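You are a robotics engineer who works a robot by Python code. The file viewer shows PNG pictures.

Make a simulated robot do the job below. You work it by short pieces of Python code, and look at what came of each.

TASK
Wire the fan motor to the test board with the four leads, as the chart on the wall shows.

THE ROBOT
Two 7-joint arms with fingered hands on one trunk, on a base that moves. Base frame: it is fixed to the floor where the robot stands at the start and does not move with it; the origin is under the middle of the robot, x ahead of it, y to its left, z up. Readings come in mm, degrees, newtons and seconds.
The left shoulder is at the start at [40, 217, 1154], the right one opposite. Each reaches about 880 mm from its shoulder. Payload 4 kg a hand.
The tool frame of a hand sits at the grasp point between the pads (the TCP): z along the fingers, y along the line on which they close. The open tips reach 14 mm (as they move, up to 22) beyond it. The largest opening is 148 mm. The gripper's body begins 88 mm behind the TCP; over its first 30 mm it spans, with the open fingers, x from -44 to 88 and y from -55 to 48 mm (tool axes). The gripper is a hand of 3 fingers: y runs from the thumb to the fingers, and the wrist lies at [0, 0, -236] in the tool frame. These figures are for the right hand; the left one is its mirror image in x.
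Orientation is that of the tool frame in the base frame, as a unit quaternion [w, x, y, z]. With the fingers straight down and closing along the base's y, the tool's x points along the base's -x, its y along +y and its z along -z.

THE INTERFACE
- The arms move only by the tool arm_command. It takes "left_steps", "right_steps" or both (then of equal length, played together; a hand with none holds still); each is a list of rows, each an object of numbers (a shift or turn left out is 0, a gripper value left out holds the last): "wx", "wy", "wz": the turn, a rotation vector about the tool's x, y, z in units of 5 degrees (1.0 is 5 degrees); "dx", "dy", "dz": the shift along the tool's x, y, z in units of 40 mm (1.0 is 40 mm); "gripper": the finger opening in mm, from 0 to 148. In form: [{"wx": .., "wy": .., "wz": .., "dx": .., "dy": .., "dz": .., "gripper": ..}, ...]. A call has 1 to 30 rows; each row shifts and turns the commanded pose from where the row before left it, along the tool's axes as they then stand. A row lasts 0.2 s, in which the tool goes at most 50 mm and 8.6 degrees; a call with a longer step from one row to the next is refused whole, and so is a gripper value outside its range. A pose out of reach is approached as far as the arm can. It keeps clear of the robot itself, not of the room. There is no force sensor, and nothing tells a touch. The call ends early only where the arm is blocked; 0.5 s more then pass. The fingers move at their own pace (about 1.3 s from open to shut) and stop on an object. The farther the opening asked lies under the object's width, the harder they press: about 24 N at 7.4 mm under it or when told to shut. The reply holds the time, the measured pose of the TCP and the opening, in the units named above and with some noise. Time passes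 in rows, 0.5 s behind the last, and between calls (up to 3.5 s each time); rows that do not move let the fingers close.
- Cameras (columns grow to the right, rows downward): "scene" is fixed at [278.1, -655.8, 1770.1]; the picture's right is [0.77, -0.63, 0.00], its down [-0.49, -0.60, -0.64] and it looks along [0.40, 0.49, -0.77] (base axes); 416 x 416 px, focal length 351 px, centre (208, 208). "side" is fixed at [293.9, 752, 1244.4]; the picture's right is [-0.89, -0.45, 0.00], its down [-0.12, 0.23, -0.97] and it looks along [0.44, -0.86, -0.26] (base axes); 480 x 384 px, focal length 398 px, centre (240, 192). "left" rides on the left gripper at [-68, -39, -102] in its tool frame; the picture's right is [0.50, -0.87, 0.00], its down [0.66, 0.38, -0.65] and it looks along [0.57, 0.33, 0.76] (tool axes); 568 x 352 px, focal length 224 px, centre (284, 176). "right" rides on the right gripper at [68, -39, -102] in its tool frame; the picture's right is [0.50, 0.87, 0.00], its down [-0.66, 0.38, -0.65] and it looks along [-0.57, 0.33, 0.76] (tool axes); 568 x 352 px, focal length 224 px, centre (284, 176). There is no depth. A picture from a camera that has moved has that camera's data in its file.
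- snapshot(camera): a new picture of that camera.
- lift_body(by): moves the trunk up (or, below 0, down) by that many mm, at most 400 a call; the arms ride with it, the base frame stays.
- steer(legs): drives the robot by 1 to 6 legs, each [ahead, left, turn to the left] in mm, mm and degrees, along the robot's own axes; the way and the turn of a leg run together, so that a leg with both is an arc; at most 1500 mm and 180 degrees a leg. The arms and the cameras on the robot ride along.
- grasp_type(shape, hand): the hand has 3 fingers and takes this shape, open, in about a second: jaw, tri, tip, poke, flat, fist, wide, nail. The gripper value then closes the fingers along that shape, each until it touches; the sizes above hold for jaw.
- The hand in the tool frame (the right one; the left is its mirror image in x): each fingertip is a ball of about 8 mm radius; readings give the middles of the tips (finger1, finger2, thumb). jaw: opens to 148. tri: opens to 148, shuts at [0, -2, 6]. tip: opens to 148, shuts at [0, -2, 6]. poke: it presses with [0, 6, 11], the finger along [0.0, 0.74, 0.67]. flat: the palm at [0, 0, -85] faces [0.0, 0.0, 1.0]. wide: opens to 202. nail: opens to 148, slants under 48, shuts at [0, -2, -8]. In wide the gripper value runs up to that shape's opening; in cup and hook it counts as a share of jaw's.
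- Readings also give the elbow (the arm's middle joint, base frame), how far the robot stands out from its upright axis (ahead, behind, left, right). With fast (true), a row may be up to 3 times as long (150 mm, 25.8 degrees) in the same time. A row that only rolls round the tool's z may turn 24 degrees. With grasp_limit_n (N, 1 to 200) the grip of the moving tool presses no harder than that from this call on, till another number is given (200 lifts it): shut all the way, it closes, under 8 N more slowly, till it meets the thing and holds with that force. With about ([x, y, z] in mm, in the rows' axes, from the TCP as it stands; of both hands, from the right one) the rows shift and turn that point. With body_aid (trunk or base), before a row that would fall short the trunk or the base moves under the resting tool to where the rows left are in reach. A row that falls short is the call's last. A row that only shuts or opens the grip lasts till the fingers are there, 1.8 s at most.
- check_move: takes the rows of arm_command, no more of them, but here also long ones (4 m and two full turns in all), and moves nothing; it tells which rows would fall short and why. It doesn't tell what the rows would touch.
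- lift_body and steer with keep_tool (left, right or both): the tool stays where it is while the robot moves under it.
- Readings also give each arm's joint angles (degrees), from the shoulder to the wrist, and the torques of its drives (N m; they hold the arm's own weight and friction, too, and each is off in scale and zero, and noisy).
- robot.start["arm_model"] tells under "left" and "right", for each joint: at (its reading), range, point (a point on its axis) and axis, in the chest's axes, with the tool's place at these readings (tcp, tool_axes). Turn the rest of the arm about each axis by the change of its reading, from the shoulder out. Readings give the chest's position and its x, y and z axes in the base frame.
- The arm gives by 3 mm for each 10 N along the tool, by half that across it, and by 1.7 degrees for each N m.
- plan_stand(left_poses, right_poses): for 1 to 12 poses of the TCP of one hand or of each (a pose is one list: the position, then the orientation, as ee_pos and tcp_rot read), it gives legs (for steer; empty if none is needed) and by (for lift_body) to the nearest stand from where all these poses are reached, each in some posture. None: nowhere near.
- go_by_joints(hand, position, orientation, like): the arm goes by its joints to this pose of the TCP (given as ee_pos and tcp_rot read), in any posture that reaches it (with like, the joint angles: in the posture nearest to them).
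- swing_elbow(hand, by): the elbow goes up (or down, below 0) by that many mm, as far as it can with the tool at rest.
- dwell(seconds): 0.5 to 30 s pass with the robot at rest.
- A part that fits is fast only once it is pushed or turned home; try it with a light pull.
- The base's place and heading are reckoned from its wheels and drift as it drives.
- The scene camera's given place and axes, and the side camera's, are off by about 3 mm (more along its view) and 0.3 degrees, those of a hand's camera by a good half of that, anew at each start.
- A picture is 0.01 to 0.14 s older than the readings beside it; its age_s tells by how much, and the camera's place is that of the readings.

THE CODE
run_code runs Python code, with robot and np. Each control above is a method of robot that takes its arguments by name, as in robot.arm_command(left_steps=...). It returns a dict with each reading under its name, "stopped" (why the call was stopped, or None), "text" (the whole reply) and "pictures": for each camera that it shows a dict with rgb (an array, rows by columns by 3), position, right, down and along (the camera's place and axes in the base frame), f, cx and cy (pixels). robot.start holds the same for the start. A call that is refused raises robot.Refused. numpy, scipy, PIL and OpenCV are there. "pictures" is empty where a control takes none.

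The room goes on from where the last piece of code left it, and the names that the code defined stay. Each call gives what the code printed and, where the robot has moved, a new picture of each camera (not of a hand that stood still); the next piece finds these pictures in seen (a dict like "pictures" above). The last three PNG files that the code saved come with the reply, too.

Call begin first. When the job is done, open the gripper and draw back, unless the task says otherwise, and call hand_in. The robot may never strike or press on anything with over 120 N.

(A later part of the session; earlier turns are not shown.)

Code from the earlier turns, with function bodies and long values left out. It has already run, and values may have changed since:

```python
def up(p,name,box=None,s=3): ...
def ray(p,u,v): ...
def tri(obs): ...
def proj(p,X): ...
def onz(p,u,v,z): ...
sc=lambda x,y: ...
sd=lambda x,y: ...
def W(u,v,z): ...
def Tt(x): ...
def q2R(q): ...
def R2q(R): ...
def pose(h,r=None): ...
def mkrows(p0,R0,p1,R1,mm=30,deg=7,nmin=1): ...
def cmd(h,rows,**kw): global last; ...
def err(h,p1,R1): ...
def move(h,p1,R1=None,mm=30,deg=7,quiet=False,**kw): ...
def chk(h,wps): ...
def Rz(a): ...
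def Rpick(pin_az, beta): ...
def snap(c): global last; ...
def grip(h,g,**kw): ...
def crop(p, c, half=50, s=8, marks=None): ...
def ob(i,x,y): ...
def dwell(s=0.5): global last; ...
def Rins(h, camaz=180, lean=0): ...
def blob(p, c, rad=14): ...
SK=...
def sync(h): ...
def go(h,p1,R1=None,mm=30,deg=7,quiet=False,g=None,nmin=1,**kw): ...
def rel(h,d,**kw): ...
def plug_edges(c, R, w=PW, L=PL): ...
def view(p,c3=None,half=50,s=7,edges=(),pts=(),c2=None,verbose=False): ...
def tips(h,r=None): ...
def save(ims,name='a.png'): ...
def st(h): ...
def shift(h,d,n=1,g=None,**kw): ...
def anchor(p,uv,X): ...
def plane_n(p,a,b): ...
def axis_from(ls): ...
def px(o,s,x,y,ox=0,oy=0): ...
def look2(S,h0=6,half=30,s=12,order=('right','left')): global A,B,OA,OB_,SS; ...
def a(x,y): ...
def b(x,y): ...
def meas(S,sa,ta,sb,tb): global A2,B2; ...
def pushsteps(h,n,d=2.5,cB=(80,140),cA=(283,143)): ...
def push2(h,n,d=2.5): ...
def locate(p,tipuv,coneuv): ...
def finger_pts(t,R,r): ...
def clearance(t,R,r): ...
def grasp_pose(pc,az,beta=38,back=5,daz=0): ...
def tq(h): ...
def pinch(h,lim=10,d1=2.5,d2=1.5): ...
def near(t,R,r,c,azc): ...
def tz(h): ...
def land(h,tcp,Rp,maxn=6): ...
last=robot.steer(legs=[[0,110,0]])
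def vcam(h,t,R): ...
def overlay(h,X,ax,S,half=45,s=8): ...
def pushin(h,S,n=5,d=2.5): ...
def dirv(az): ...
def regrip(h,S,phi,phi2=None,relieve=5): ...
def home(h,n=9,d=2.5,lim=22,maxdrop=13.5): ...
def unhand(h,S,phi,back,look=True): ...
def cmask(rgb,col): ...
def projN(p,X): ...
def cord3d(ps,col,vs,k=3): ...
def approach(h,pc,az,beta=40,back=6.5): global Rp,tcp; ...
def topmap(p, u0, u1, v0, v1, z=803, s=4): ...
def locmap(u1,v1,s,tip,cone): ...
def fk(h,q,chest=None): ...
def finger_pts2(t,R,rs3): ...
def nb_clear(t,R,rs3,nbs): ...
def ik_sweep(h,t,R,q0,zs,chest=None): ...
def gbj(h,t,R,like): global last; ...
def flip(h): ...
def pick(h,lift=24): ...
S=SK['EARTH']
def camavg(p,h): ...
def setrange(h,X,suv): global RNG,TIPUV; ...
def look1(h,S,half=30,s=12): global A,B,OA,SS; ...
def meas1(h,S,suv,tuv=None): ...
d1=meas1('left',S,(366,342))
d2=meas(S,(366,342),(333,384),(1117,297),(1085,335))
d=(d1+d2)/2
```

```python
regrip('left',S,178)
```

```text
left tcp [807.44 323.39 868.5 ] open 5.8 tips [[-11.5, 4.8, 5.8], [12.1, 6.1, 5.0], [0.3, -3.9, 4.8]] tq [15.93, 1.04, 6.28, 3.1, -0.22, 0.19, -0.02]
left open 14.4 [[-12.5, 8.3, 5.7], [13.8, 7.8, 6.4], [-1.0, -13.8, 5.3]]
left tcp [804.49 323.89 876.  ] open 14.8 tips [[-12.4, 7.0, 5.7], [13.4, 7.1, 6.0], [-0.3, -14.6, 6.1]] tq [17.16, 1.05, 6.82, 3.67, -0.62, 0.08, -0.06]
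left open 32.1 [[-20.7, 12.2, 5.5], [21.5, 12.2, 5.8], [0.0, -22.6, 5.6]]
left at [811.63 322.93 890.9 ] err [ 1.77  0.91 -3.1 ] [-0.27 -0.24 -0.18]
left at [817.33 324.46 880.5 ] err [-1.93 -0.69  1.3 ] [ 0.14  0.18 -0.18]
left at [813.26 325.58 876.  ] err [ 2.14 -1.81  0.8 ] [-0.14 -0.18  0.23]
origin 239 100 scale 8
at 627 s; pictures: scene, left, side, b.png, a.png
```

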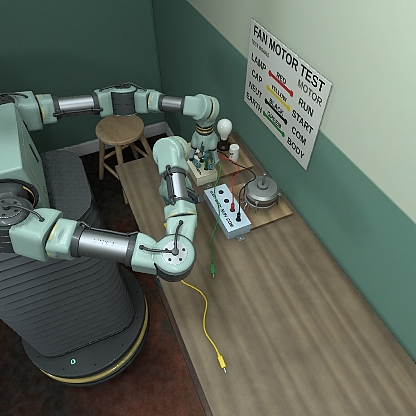

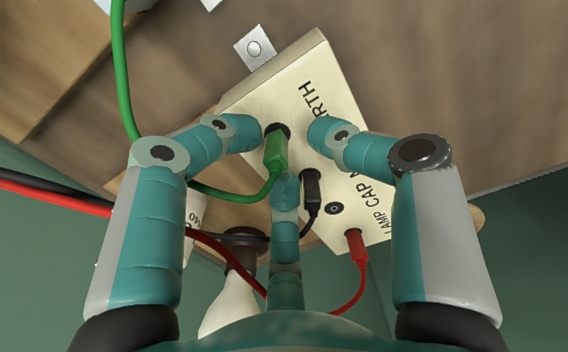

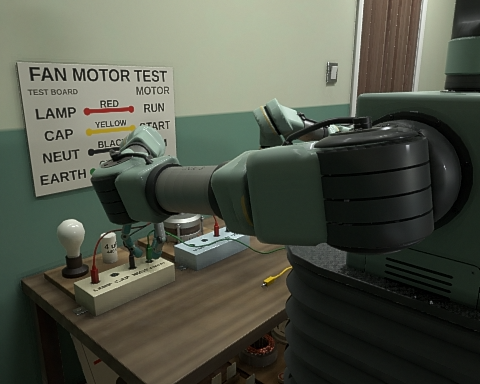

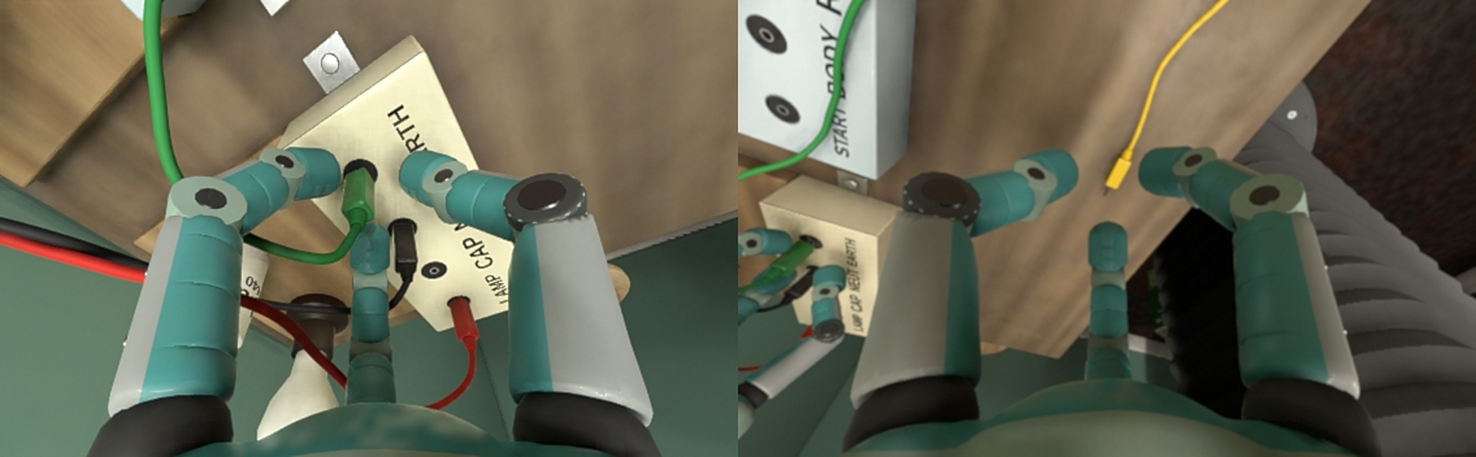

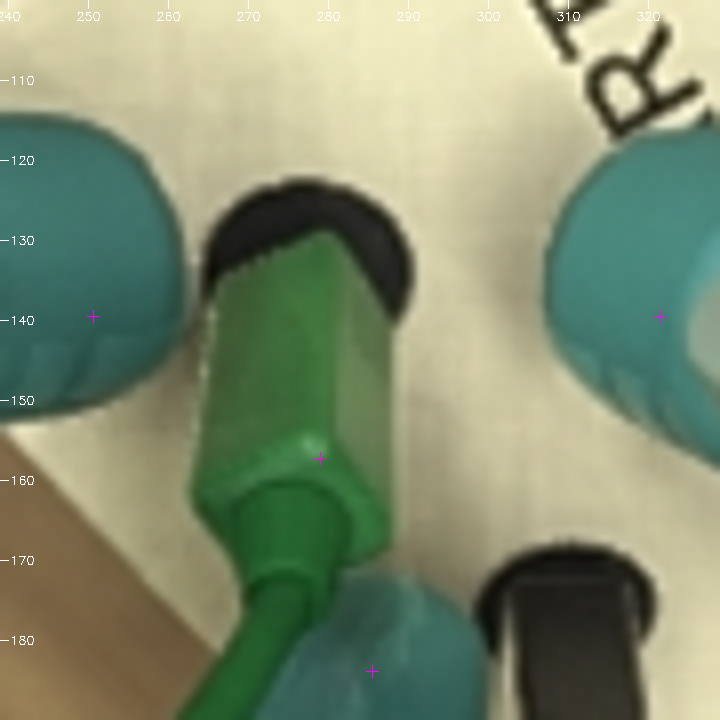

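```python
move('left',S+[0,0,33]+dirv(178)*1.5,Rpick(178,0),mm=3);dwell();st('left')
back=home('left',11,maxdrop=14.5);print(back)
```

```text
left at [817.17 322.85 877.2 ] err [-1.27  0.9  -0.4 ] [ 0.05  0.25 -0.43]
left tcp [817.13 322.63 877.4 ] open 30.2 tips [[-19.9, 10.5, 6.8], [18.3, 11.9, 6.5], [0.0, -22.6, 5.6]] tq [20.59, 0.67, 5.35, 2.91, -0.11, 0.29, -0.11]
left tcp [816.74 322.52 877.1 ] open 8.3 tips [[-9.9, 5.9, 5.6], [11.1, 5.2, 5.1], [-0.2, -8.8, 4.9]] tq [22.02, -0.54, 6.13, 3.41, 0.26, 0.38, -0.06]
travel,torque drop [(0.4, 2.8), (0.9, 4.8), (1.3, 5.9), (2.3, 8.7), (2.7, 9.6), (5.5, 9.1), (5.8, 10.9), (6.0, 12.7), (9.0, 14.6)]
left tcp [816.88 323.49 868.1 ] open 10.3 tips [[-9.0, 4.6, 4.9], [11.9, 3.8, 3.8], [0.0, -7.5, 3.5]] tq [7.43, 0.0, 0.65, 0.82, 0.09, 0.75, -0.06]
13.5
at 637 s; pictures: scene, left, side, a.png
```

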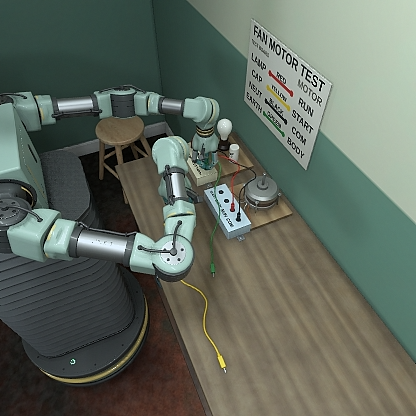

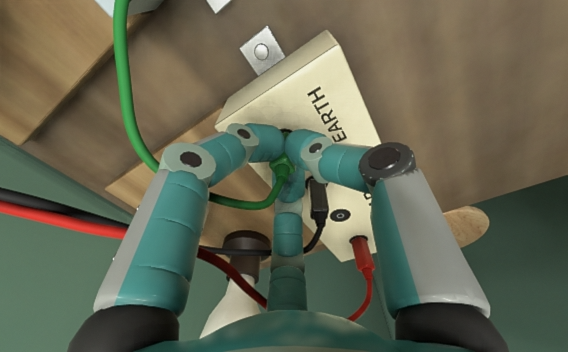

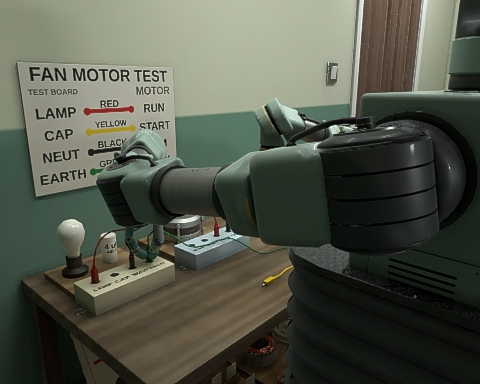

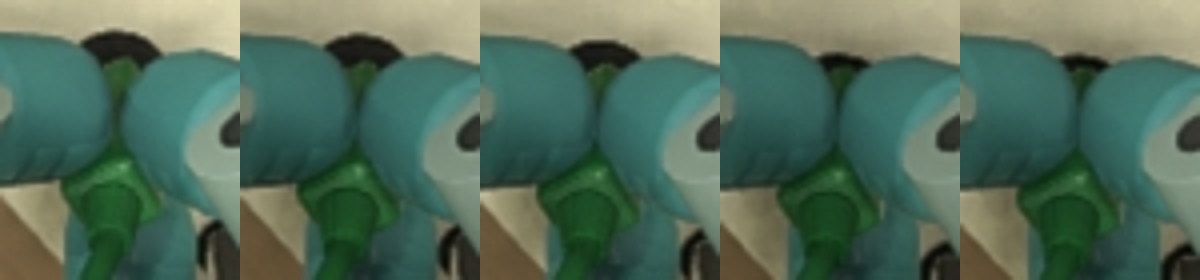

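```python
unhand('left',S,178,back-1)
```

```text
left tcp [817.5  322.42 869.8 ] open 10.2 tips [[-9.0, 4.6, 4.9], [11.9, 3.8, 3.8], [0.0, -7.5, 3.5]] tq [19.19, -0.17, 4.38, 2.74, 0.27, 0.58, 0.05]
left open 33.5 [[-21.5, 12.1, 5.7], [23.8, 14.5, 6.6], [0.5, -24.5, 5.8]]
left tcp [815.9  322.17 876.9 ] open 31.4 tips [[-21.5, 12.1, 5.7], [20.4, 11.1, 5.4], [0.5, -24.5, 5.8]] tq [21.34, 0.69, 5.49, 2.83, -0.02, 0.12, -0.11]
left at [814.28 323.48 890.3 ] err [-0.88  0.36 -0.5 ] [0.1  0.13 0.17]
left at [799.43 325.56 884.6 ] err [-0.02 -1.24  1.2 ] [-0.09 -0.28  0.27]
origin 245 83 scale 8
origin 4 150 scale 8
at 644 s; pictures: scene, left, side, a.png
```

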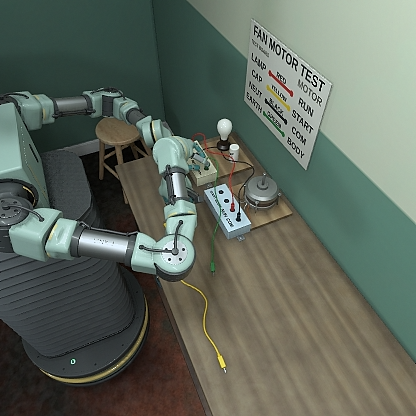

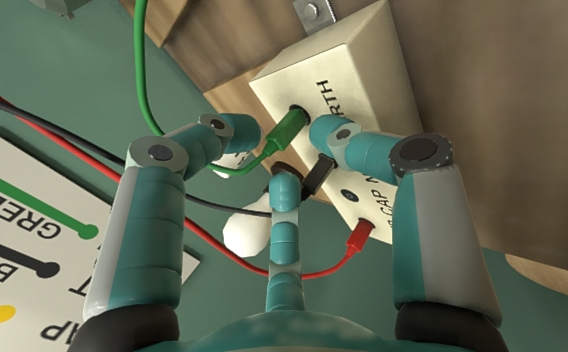

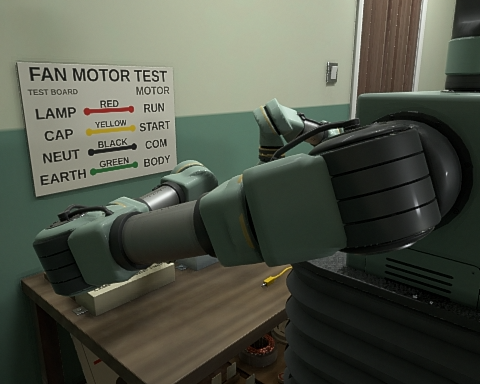

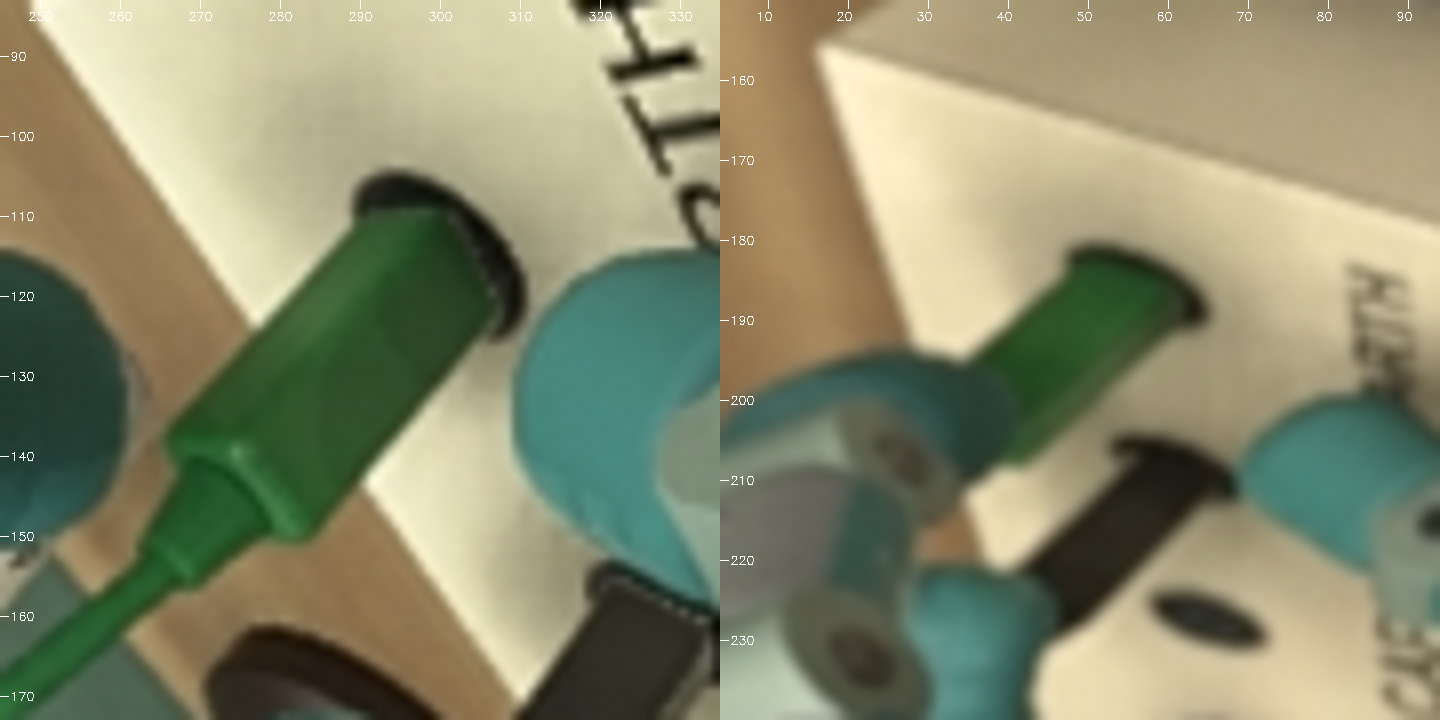

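```python
t,R=pose('left')
move('left',t+dirv(180)*35+[0,0,12],R,mm=8)
move('left',t+dirv(180)*80+[0,15,45],R,mm=10);dwell()
p=snap('scene');up(p['rgb'],'b.png',(150,110,300,300),5)
A=snap('right');up(A['rgb'],'c.png',None,2)
```

```text
left at [766.34 325.23 895.5 ] err [-1.91  0.33  0.9 ] [0. 0. 0.]
left at [718.54 340.65 929.7 ] err [ 0.89 -0.09 -0.3 ] [ 0.03 -0.03 -0.09]
at 648 s; pictures: scene, left, side, b.png, c.png
```

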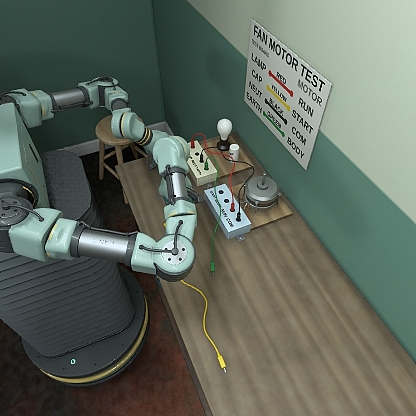

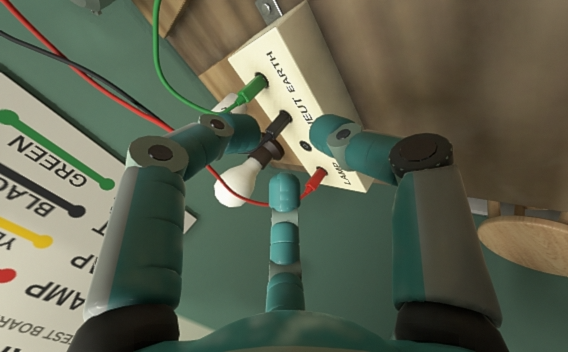

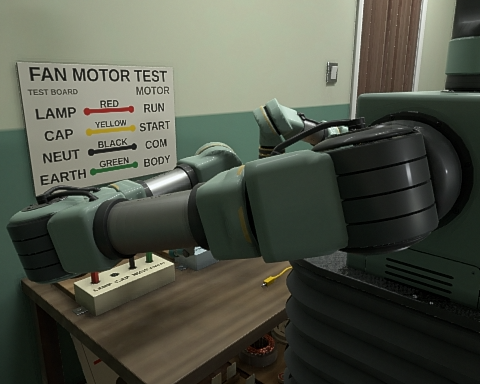

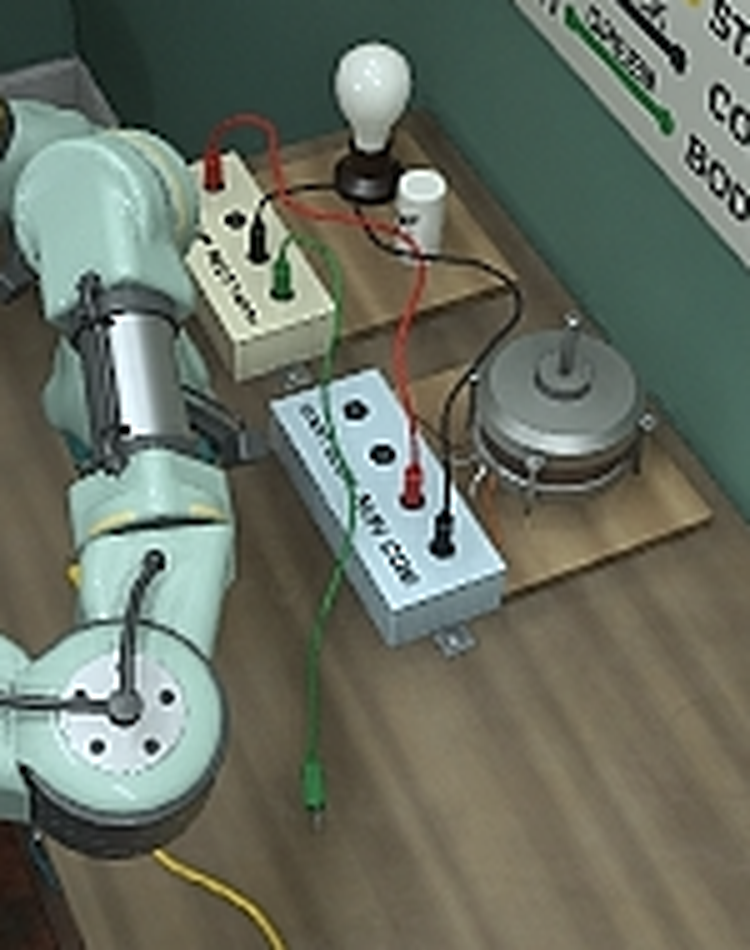

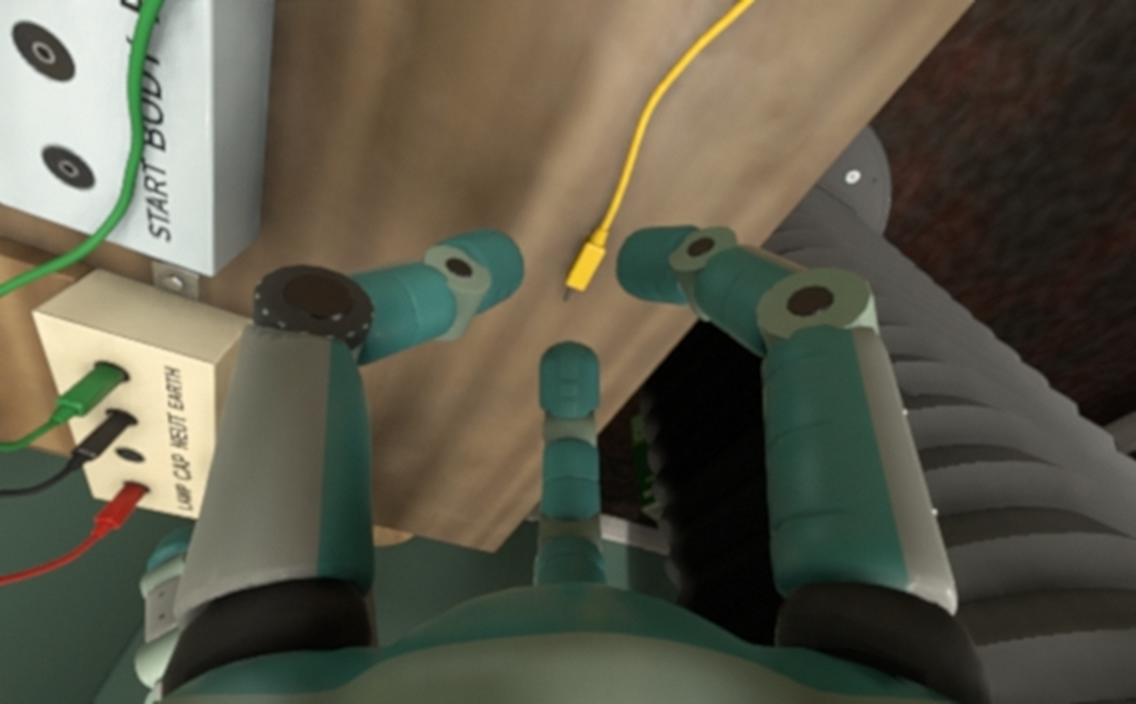

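```python
pc,az=locate(p,(213.6,275.5),(212.8,260.5))
print(pose('right'),pose('left'))
```

```text
centre [682.21 -49.23 805.  ] az -111.1 len 53.3
(array([631.96, 109.64, 930.4 ]), array([[-0.04, -1.  ,  0.  ],
       [-1.  ,  0.04, -0.  ],
       [ 0.  , -0.  , -1.  ]])) (array([718.99, 340.89, 929.3 ]), array([[ 0.04,  0.75,  0.66],
       [ 1.  , -0.03, -0.03],
       [ 0.  ,  0.67, -0.75]]))
at 648 s; pictures: none, as the robot has not moved
```

```python
az=249
tcp,Rp=grasp_pose(pc,az,39,6.5,0);print(clearance(tcp,Rp,20))
S=SK['BODY']
r=chk('right',[(np.array([pc[0],pc[1],900]),Rpick(az,5)),(tcp+[0,0,50],Rp),(tcp,Rp),(tcp+[0,0,60],Rp),([700,20,930],Rpick(225,0)),([740,100,920],Rpick(190,-40)),(S+[-12,0,50],Rpick(185,-45)),(S+[-12,0,25],Rpick(185,-45)),(S+[0,0,33],Rpick(185,0))])
print(last['right_joint angles'],last['left_joint angles'])
```

```text
(np.float64(27.9), 1, np.float64(2.8), 0)
every row is in reach
right fingertips at the last pose, as now bent (base frame): [[844.0, -63.0, 870.0], [837.0, -104.0, 870.0], [805.0, -77.0, 870.0]]
[76.6, 34.6, -68.9, 114.3, 135.7, -135.5, -50.3] [73.6, 28.4, -79.8, 125.4, 79.7, -123.2, 127.9]
at 648 s; pictures: scene, side
```

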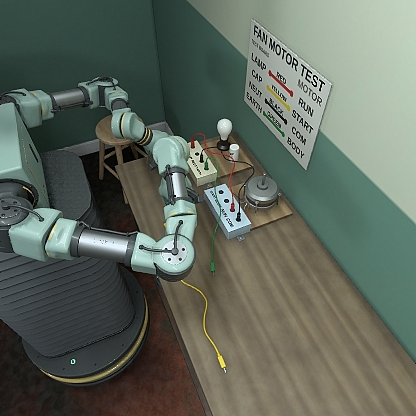

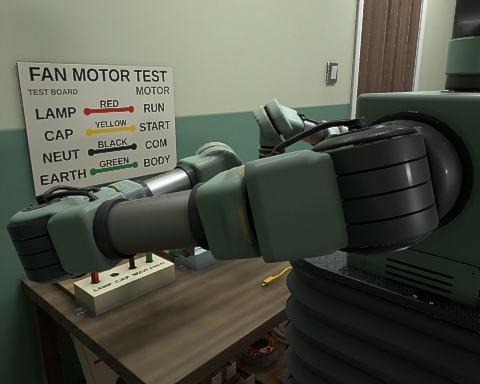

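```python
move('right',[660,10,935],Rpick(300,2),mm=20,deg=8)
move('right',[pc[0],pc[1],885],Rpick(az,5),mm=15,deg=8);grip('right',45);dwell()
A=snap('right')
print(last['right_joint angles'])
save([topmap(A,pc[0]-60,pc[0]+60,pc[1]-60,pc[1]+60,805,6)]);U1,V1=pc[0]+60,pc[1]+60
```

```text
right at [660.31   8.95 933.3 ] err [-0.31  1.05  1.7 ] [-0.6  -0.15 -0.03]
right at [681.49 -48.22 886.4 ] err [ 0.72 -1.01 -1.4 ] [ 0.3  -0.05 -0.35]
right open 44.4 [[27.4, 15.0, 5.6], [-26.5, 14.4, 5.8], [0.4, -31.8, 5.6]]
[82.6, 50.0, -84.6, 99.9, 122.6, -117.3, 19.4]
at 653 s; pictures: scene, right, side, a.png
```

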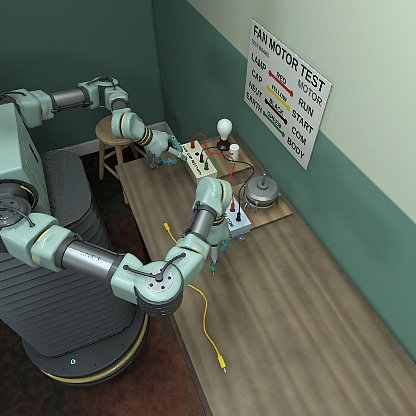

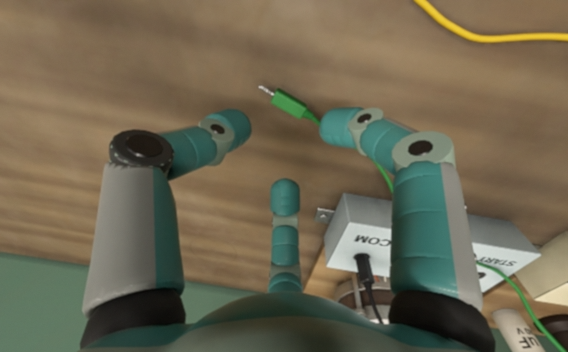

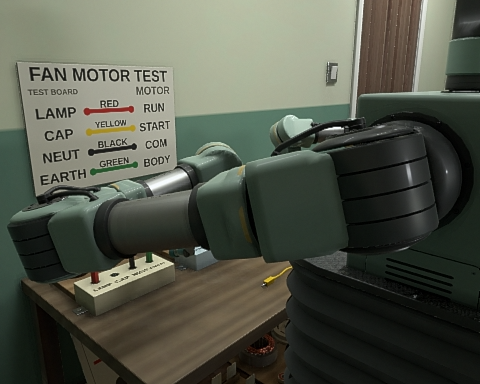

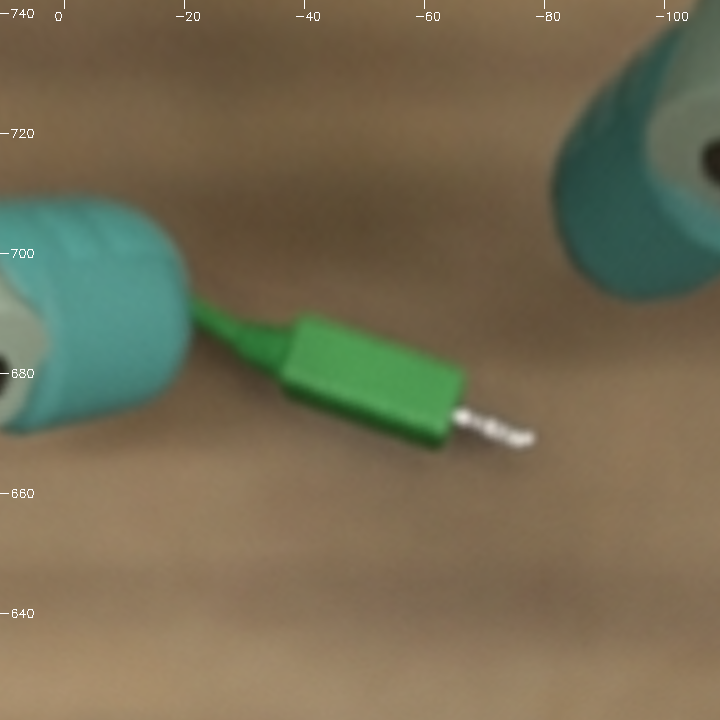

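```python
pc,az=locmap(U1,V1,6,(536,441),(238,339))
im=approach('right',pc,az,39);save([im])
```

```text
centre [678.19 -50.89 805.  ] az -108.9 len 52.5
box clearance (np.float64(31.3), 1, np.float64(2.8), 0)
right open 27.7 [[16.8, 10.0, 6.3], [-17.9, 10.6, 5.6], [0.1, -20.6, 4.8]]
right at [679.31 -47.5  868.7 ] err [ 0.05  0.03 -1.75] [0.08 0.28 0.07]
right at [678.84 -47.32 828.3 ] err [ 0.52 -0.15  2.65] [-0.15 -0.3   0.17]
origin 224 90 scale 4
at 659 s; pictures: scene, right, side, a.png
```

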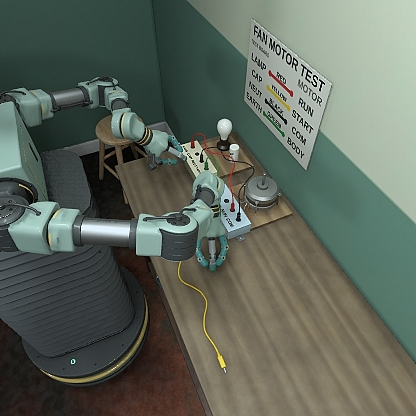

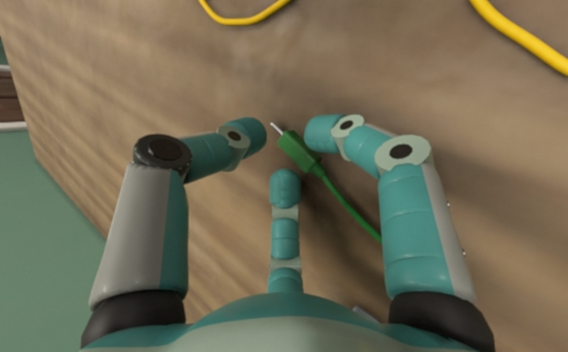

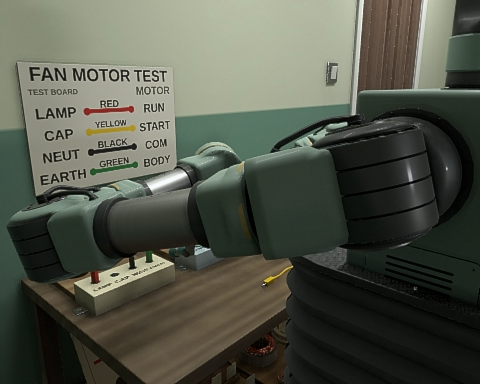

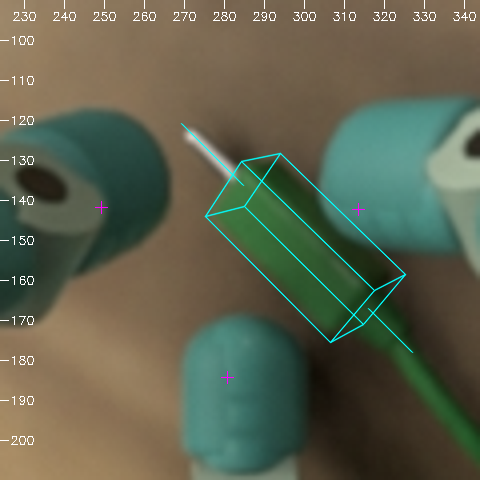

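```python
pick('right')
```

```text
right at [678.95 -46.25 823.9 ] err [ 0.41 -1.22  0.05] [ 0.07 -0.05  0.18]
15.7
right tcp [680.09 -46.23 821.8 ] open 27.9 tips [[18.0, 11.3, 5.8], [-18.8, 10.9, 4.9], [-0.1, -20.2, 6.1]] tq [15.19, -0.29, 7.46, 0.97, -0.17, -0.24, -0.11]
right tcp [679.19 -44.93 818.6 ] open 27.0 tips [[18.6, 10.2, 6.0], [-18.0, 10.2, 5.6], [-0.1, -20.2, 6.1]] tq [13.92, 0.49, 6.81, 0.96, -0.17, -0.08, -0.13]
contact
   tips z [807.55 807.8  826.57] sep 36.6
origin 224 90 scale 4
right tcp [680.02 -45.63 819.5 ] open 5.2 tips [[13.6, 7.2, 5.6], [-10.6, 5.3, 6.2], [0.0, -5.5, 4.7]] tq [15.38, -0.04, 7.2, 1.07, -0.11, -0.26, -0.14]
   tips z [810.64 811.32 819.32] sep 24.3
right tcp [681.2  -45.39 819.4 ] open 5.3 tips [[13.6, 7.2, 5.6], [-12.0, 6.3, 5.9], [0.0, -5.5, 4.7]] tq [13.26, -0.12, 6.82, 0.88, -0.16, 0.2, -0.14]
   tips z [810.54 810.82 819.22] sep 25.6
right tcp [681.5 -45.  819. ] open 5.8 tips [[13.6, 5.9, 5.8], [-11.3, 5.6, 6.7], [-0.9, -6.9, 4.4]] tq [11.57, -0.37, 6.07, 0.76, -0.33, 0.52, -0.2]
   tips z [810.8  810.25 819.96] sep 24.9
right tcp [680.75 -44.9  818.1 ] open 6.0 tips [[13.6, 5.9, 5.8], [-11.9, 4.6, 6.5], [-0.9, -6.9, 4.4]] tq [11.9, -0.31, 6.1, 1.07, -0.16, 0.6, -0.11]
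   tips z [809.9  810.14 819.06] sep 25.5
origin 224 90 scale 4
right tcp [677.84 -47.81 827.3 ] open 5.6 tips [[11.4, 6.2, 5.6], [-10.6, 6.1, 4.6], [-0.7, -3.2, 3.8]] tq [15.96, 0.19, 7.11, 1.18, -0.04, -0.35, -0.08]
right tcp [680.58 -46.51 838.9 ] open 6.0 tips [[11.4, 6.2, 5.6], [-10.6, 6.1, 4.6], [-0.7, -3.2, 3.8]] tq [15.88, -0.27, 6.94, 0.84, 0.0, -0.36, -0.12]
right tcp [680.58 -46.51 838.7 ] open 5.7 tips [[11.4, 6.2, 5.6], [-10.6, 6.1, 4.6], [-0.7, -3.2, 3.8]] tq [15.66, 0.0, 7.38, 0.88, -0.09, -0.28, -0.09]
   tips z [830.47 831.26 837.77] sep 22.0
origin 224 90 scale 4
at 672 s; pictures: scene, right, side, a.png
```

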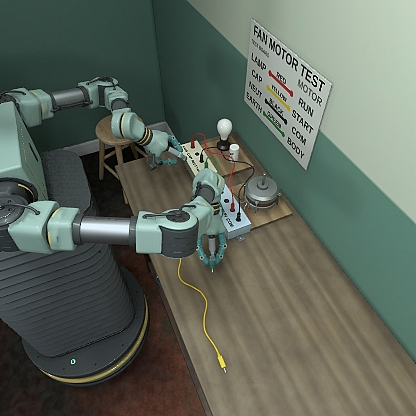

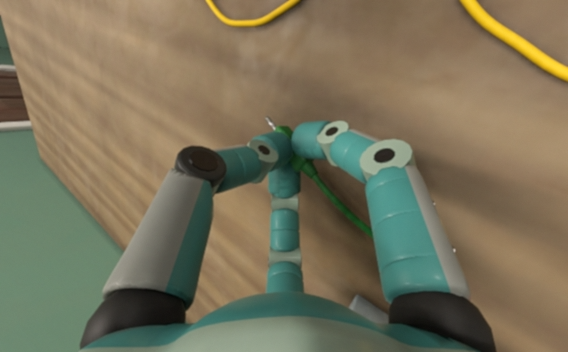

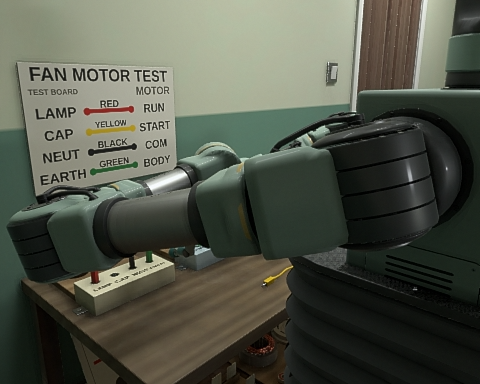

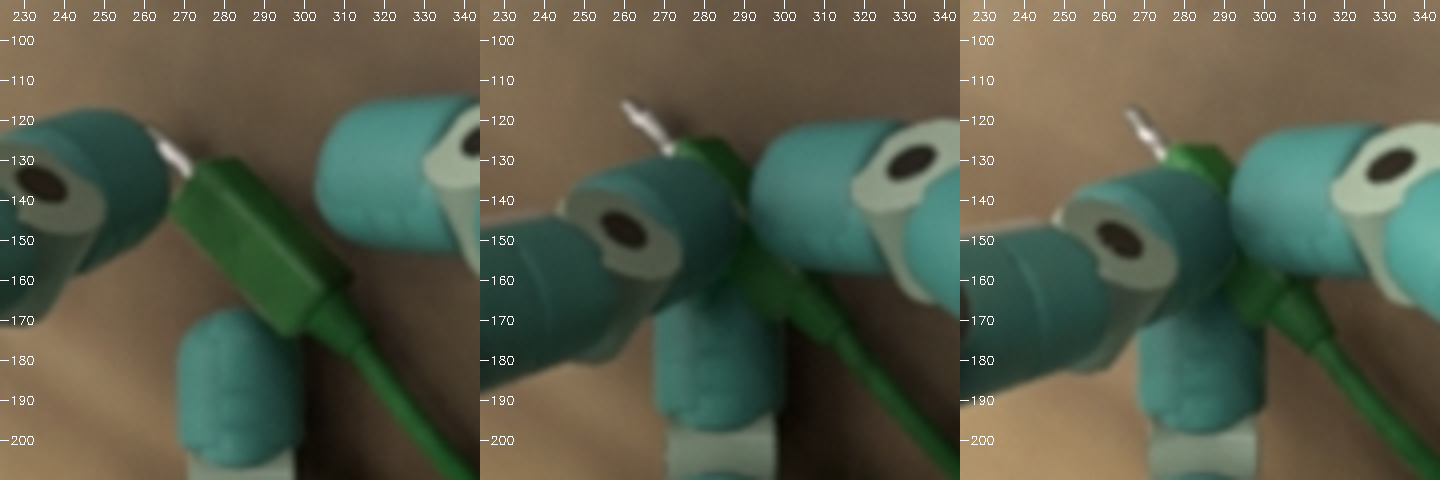

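```python
S=SK['BODY']
res=[]
for phi in range(40,181,10):
  for be in (0,-15,-30,-42):
    R=Rpick(phi,be)
    for u in (640,670,700):
      for v in (300,330,360,390):
        for z in (880,910,940):
            t=np.array([u,v,z],float);c=vcam('left',t,R);q=proj(c,S+[0,0,6]);dv=c['position']-S
            if (S-c['position'])@c['along']<50: continue
            ok=(25<q[0]<543 and 25<q[1]<327) and (q[1]<90 or q[0]<65 or q[0]>503)
            if not ok: continue
            azc=np.degrees(np.arctan2(dv[1],dv[0]));el=np.degrees(np.arctan2(dv[2],np.hypot(*dv[:2])))
            depth=(S-c['position'])@c['along']
            res.append((round(np.sin(np.radians(abs(azc-150)))/depth*1000,2),phi,be,u,v,z,q.round(0),round(azc),round(el),round(depth)))
res.sort(key=lambda r:-r[0])
seenp=set()
for r in res:
    if (r[1],r[2]) in seenp: continue
    seenp.add((r[1],r[2]));print(r)
```

```text
(np.float64(1.49), 120, 0, 700, 390, 880, array([ 49., 237.]), 129, 24, 235)
(np.float64(1.43), 130, 0, 700, 390, 910, array([ 26., 186.]), 131, 29, 229)
(np.float64(1.31), 130, -15, 700, 390, 880, array([ 63., 157.]), 131, 21, 251)
(np.float64(1.25), 140, -15, 700, 390, 910, array([ 47., 104.]), 133, 26, 237)
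(np.float64(1.22), 150, -15, 700, 390, 940, array([35., 44.]), 134, 32, 222)
(np.float64(1.2), 150, -30, 700, 390, 880, array([37., 37.]), 135, 18, 211)
(np.float64(1.16), 140, -30, 700, 390, 880, array([79., 83.]), 133, 18, 249)
(np.float64(1.08), 140, -42, 700, 390, 880, array([118.,  57.]), 133, 14, 265)
(np.float64(1.06), 130, -42, 700, 390, 910, array([165.,  78.]), 131, 18, 312)
(np.float64(1.03), 140, 0, 700, 360, 940, array([ 44., 139.]), 136, 37, 228)
(np.float64(0.83), 170, -30, 640, 300, 880, array([75., 61.]), 160, 20, 215)
(np.float64(0.81), 170, -42, 640, 300, 880, array([113.,  37.]), 161, 16, 227)
(np.float64(0.79), 170, -15, 640, 300, 910, array([49., 78.]), 159, 30, 209)
(np.float64(0.77), 150, -42, 700, 360, 880, array([108.,  33.]), 140, 16, 229)
(np.float64(0.61), 160, 0, 640, 300, 910, array([ 26., 157.]), 157, 33, 206)
(np.float64(0.59), 160, -15, 640, 300, 880, array([ 58., 134.]), 157, 24, 220)
(np.float64(0.58), 150, 0, 700, 330, 940, array([ 48., 113.]), 143, 40, 211)
(np.float64(0.52), 160, -42, 640, 300, 880, array([142.,  74.]), 158, 15, 261)
(np.float64(0.51), 160, -30, 640, 300, 910, array([129.,  84.]), 158, 24, 262)
(np.float64(0.51), 170, 0, 670, 300, 940, array([27., 76.]), 156, 42, 189)
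at 672 s; pictures: none, as the robot has not moved
```

```python
print([j['range'] for j in robot.start['arm_model']['left']['joints']] if 'joints' in robot.start['arm_model']['left'] else robot.start['arm_model']['left'])
tO=np.array([645,350,925.]);RO=Rins('left',62)
c=vcam('left',tO,RO);print(c['position'],proj(c,S+[0,0,6]))
r=chk('left',[([680,350,940],Rpick(178,0)),([650,350,940],Rpick(270,0)),(tO,RO)])
r=chk('left',[([680,350,940],Rpick(178,0)),([650,350,940],Rpick(90,0)),(tO,RO)])
```

```text
{'at': [125.18, 35.41, -89.85, 100.24, -105.4, 131.3, -68.82], 'range': [[-66.0, 170.0], [-23.0, 147.0], [-147.0, 147.0], [2.0, 144.0], [-164.0, 164.0], [-164.0, 164.0], [-172.0, 172.0]], 'point': [[35.2, 146.3, 1.0], [35.2, 216.4, 1.0], [107.9, 279.9, 52.8], [291.9, 403.5, 183.7], [344.7, 335.9, 221.6], [409.9, 164.9, 268.5], [410.3, 164.8, 213.5]], 'axis': [[0.0, -1.0, -0.0001], [-0.5796, -0.0001, 0.8149], [-0.6642, -0.5794, -0.4724], [0.5808, -0.0021, -0.814], [-0.345, 0.9051, -0.2485], [0.3094, 0.8081, 0.5012], [-0.007, 0.0014, 1.0]], 'slides': [False, False, False, False, False, False, False], 'tcp': [411.5, 164.6, 32.8], 'tool_axes': [[-1.0, -0.0001, -0.007], [0.0, 1.0, -0.0014], [0.007, -0.0014, -1.0]]}
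[ 681.52  418.82 1027.5 ] [508.41 189.  ]
left hand would fall short: row 7, 8, 9, 10 (row 7: joint 3, 7 at its end (1 is at the shoulder); short by 3.0 mm and 11.0 degrees; another posture of the arm reaches the last pose; with body_aid the robot looks for a place from which the rows are in reach)
left fingertips at the last pose, as now bent (base frame): [[709.0, 181.0, 919.0], [699.0, 140.0, 919.0], [739.0, 152.0, 919.0]]
every row is in reach
left fingertips at the last pose, as now bent (base frame): [[709.0, 181.0, 919.0], [699.0, 140.0, 919.0], [739.0, 152.0, 919.0]]
at 672 s; pictures: scene, side
```

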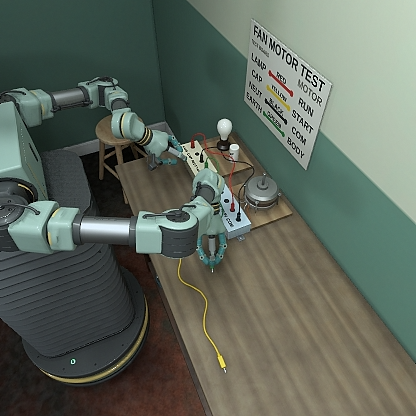

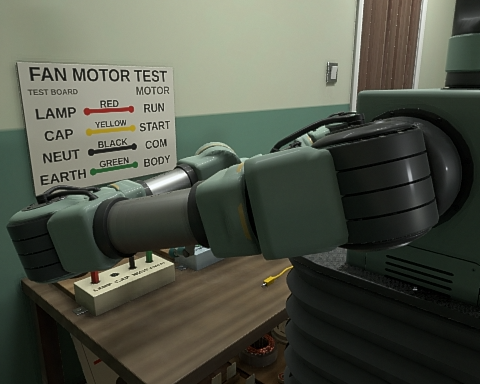

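```python
move('left',[680,350,940],Rpick(178,0),mm=15,deg=8)
move('left',[650,350,940],Rpick(90,0),mm=15,deg=8)
move('left',tO,RO,mm=15,deg=8);print(last['left_joint angles'])
move('right',[690,-35,900],Rpick(245,25),mm=8,deg=4)
move('right',[700,-10,945],Rpick(230,-5),mm=8,deg=4);dwell();st('right')
p=snap('scene');up(p['rgb'],'b.png',(150,110,300,300),5)
```

```text
left at [679.51 347.98 941.2 ] err [ 0.49  2.02 -1.2 ] [ 0.07  0.09 -0.18]
left at [649.97 350.85 938.7 ] err [ 0.03 -0.85  1.3 ] [ 0.08  0.24 -0.26]
left at [646.24 350.82 925.3 ] err [-1.24 -0.82 -0.3 ] [-0.18 -0.44  0.13]
[74.8, 25.2, -68.0, 108.1, 134.9, -139.5, -45.6]
right at [689.51 -33.02 899.7 ] err [ 0.49 -1.98  0.3 ] [ 0.12 -0.08 -0.23]
right at [699.63 -13.17 944.7 ] err [0.37 3.17 0.3 ] [-0.48  0.26  0.41]
right tcp [699.54 -13.19 944.5 ] open 6.2 tips [[11.4, 6.2, 5.6], [-10.6, 6.1, 4.6], [-0.6, -5.5, 3.5]] tq [12.99, 0.07, 8.79, 1.18, 0.07, 0.1, -0.1]
at 684 s; pictures: scene, right, left, side, b.png
```

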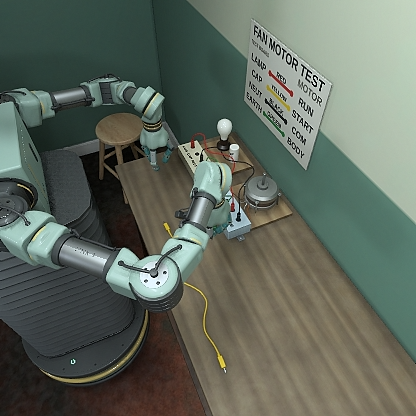

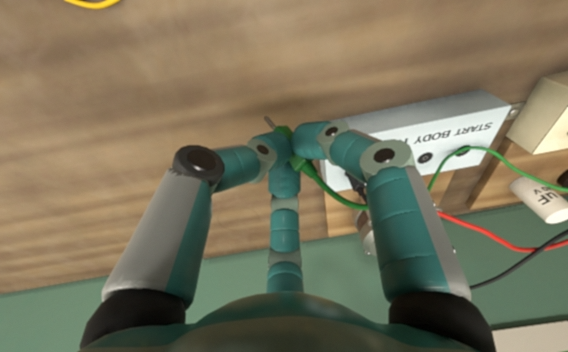

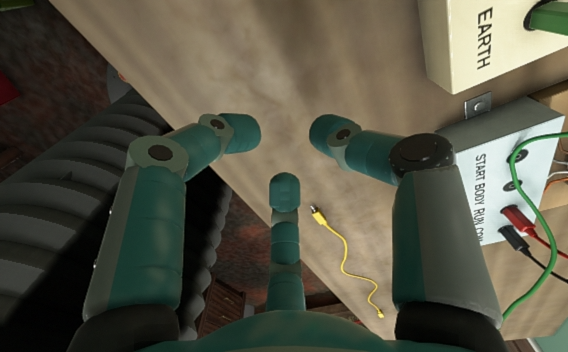

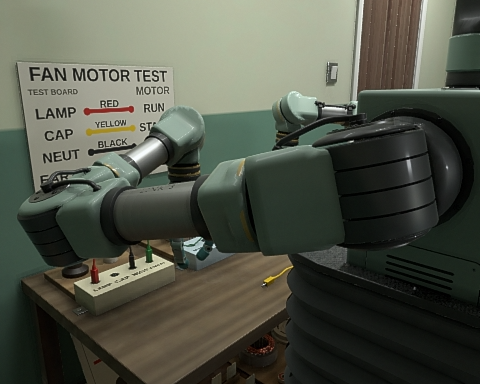

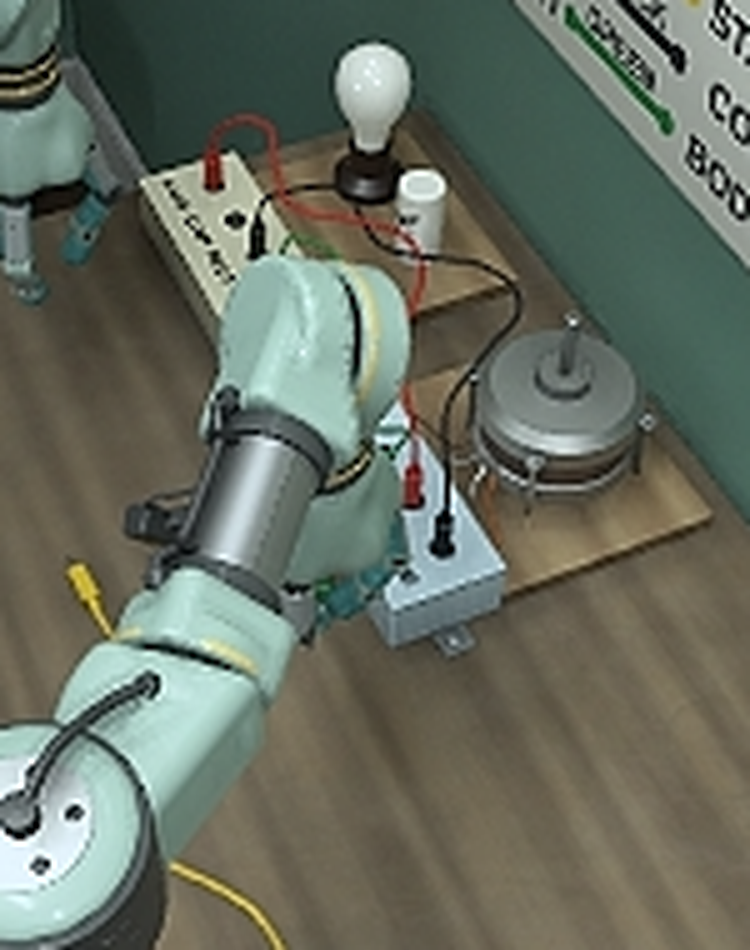

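```python
move('right',[735,30,965],Rpick(205,-28),mm=8,deg=4)
move('right',[765,80,965],Rpick(188,-42),mm=8,deg=4);dwell();st('right')
p=snap('scene');up(p['rgb'],'b.png',(150,110,300,300),5)
B=snap('left');up(B['rgb'],'c.png',(400,0,568,352),3)
```

```text
right at [736.18  32.06 966.5 ] err [-1.18 -2.06 -1.5 ] [-0.18 -0.26 -0.34]
right at [763.95  79.97 964.1 ] err [1.05 0.03 0.9 ] [0.31 0.1  0.2 ]
right tcp [763.79  79.82 964.1 ] open 6.1 tips [[11.4, 6.2, 5.6], [-10.6, 6.1, 4.6], [-0.6, -5.5, 3.5]] tq [12.37, 1.11, 8.68, 1.76, -0.56, 0.07, -0.1]
at 689 s; pictures: scene, right, side, b.png, c.png
```

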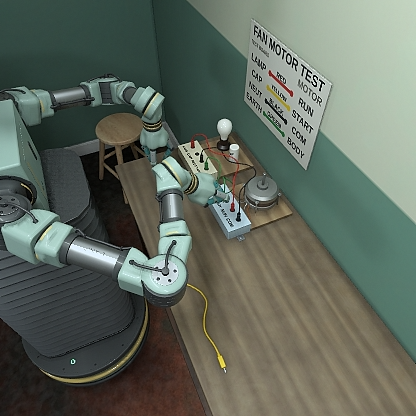

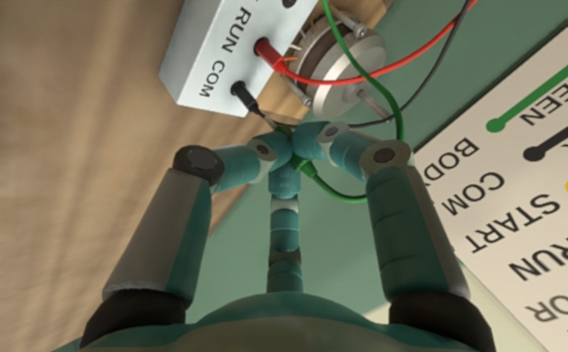

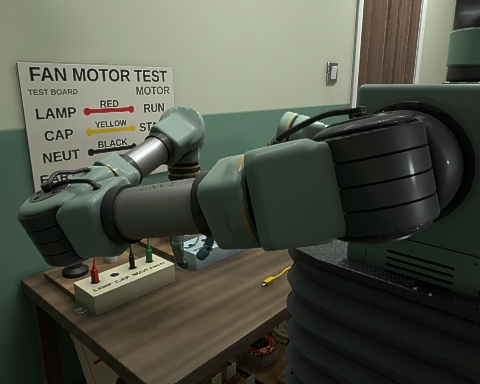

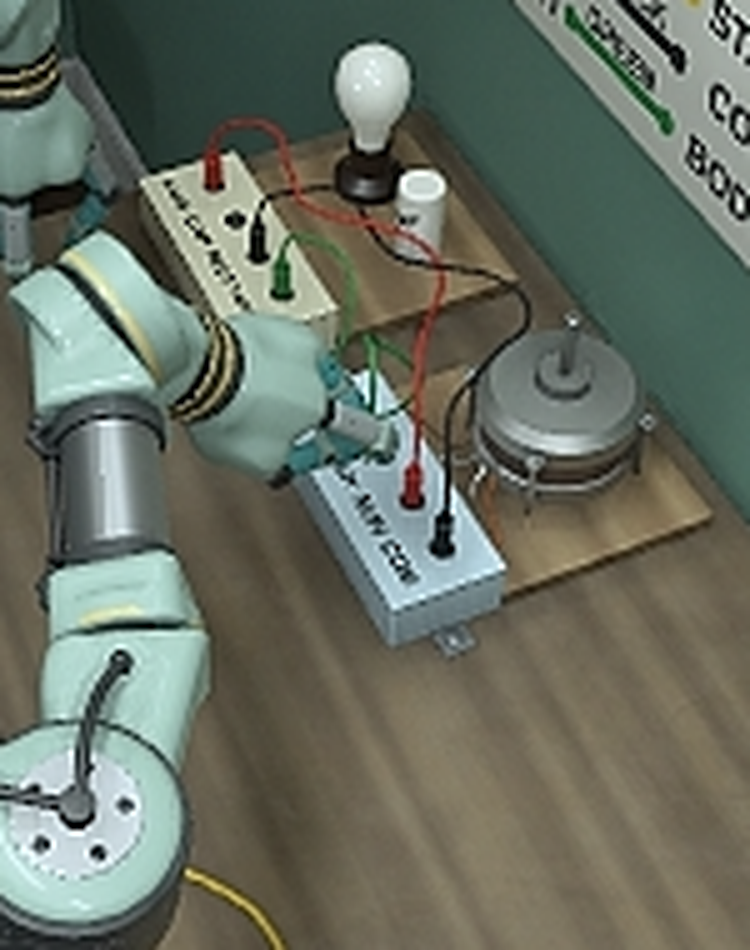

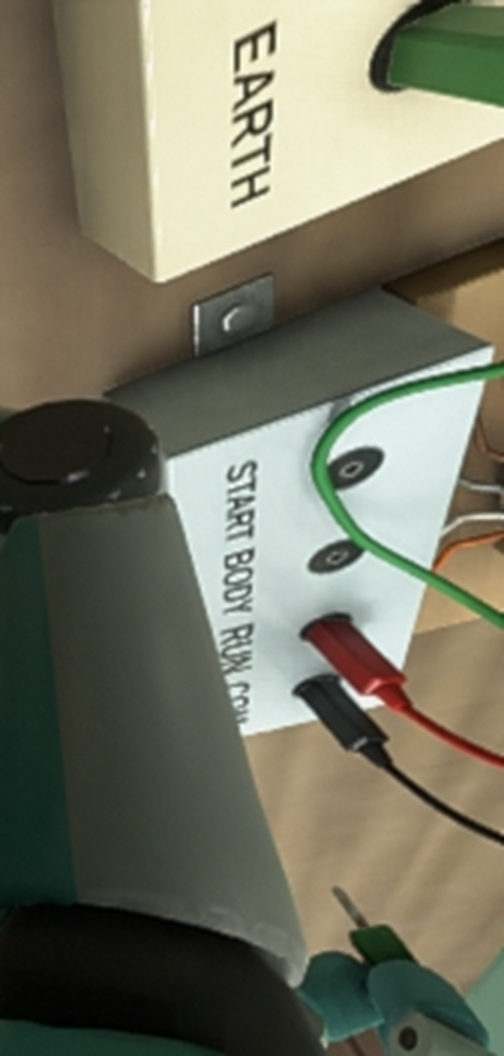

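```python
Rh=Rpick(186,-45)
r=chk('right',[([790,85,1020],Rh),([860,110,1030],Rh),([855,150,990],Rh)])
move('right',[785,85,1020],Rh,mm=8,deg=4)
move('right',[855,110,1030],Rh,mm=8,deg=4);dwell();st('right')
p=snap('scene');up(p['rgb'],'b.png',(150,110,300,300),5)
B=snap('left');up(B['rgb'],'c.png',(400,0,568,352),3)
```

```text
every row is in reach
right fingertips at the last pose, as now bent (base frame): [[873.0, -81.0, 990.0], [869.0, -104.0, 990.0], [862.0, -92.0, 983.0]]
right at [ 785.13   85.21 1020.8 ] err [-0.13 -0.21 -0.8 ] [-0.04 -0.18  0.16]
right at [ 854.99  108.57 1030.1 ] err [ 0.01  1.43 -0.1 ] [ 0.17  0.09 -0.27]
right tcp [ 854.68  108.59 1030.1 ] open 6.1 tips [[11.4, 6.2, 5.6], [-10.6, 6.1, 4.6], [-0.6, -5.5, 3.5]] tq [14.89, 0.39, 9.01, 1.72, -0.58, 0.11, -0.08]
at 694 s; pictures: scene, right, side, b.png, c.png
```

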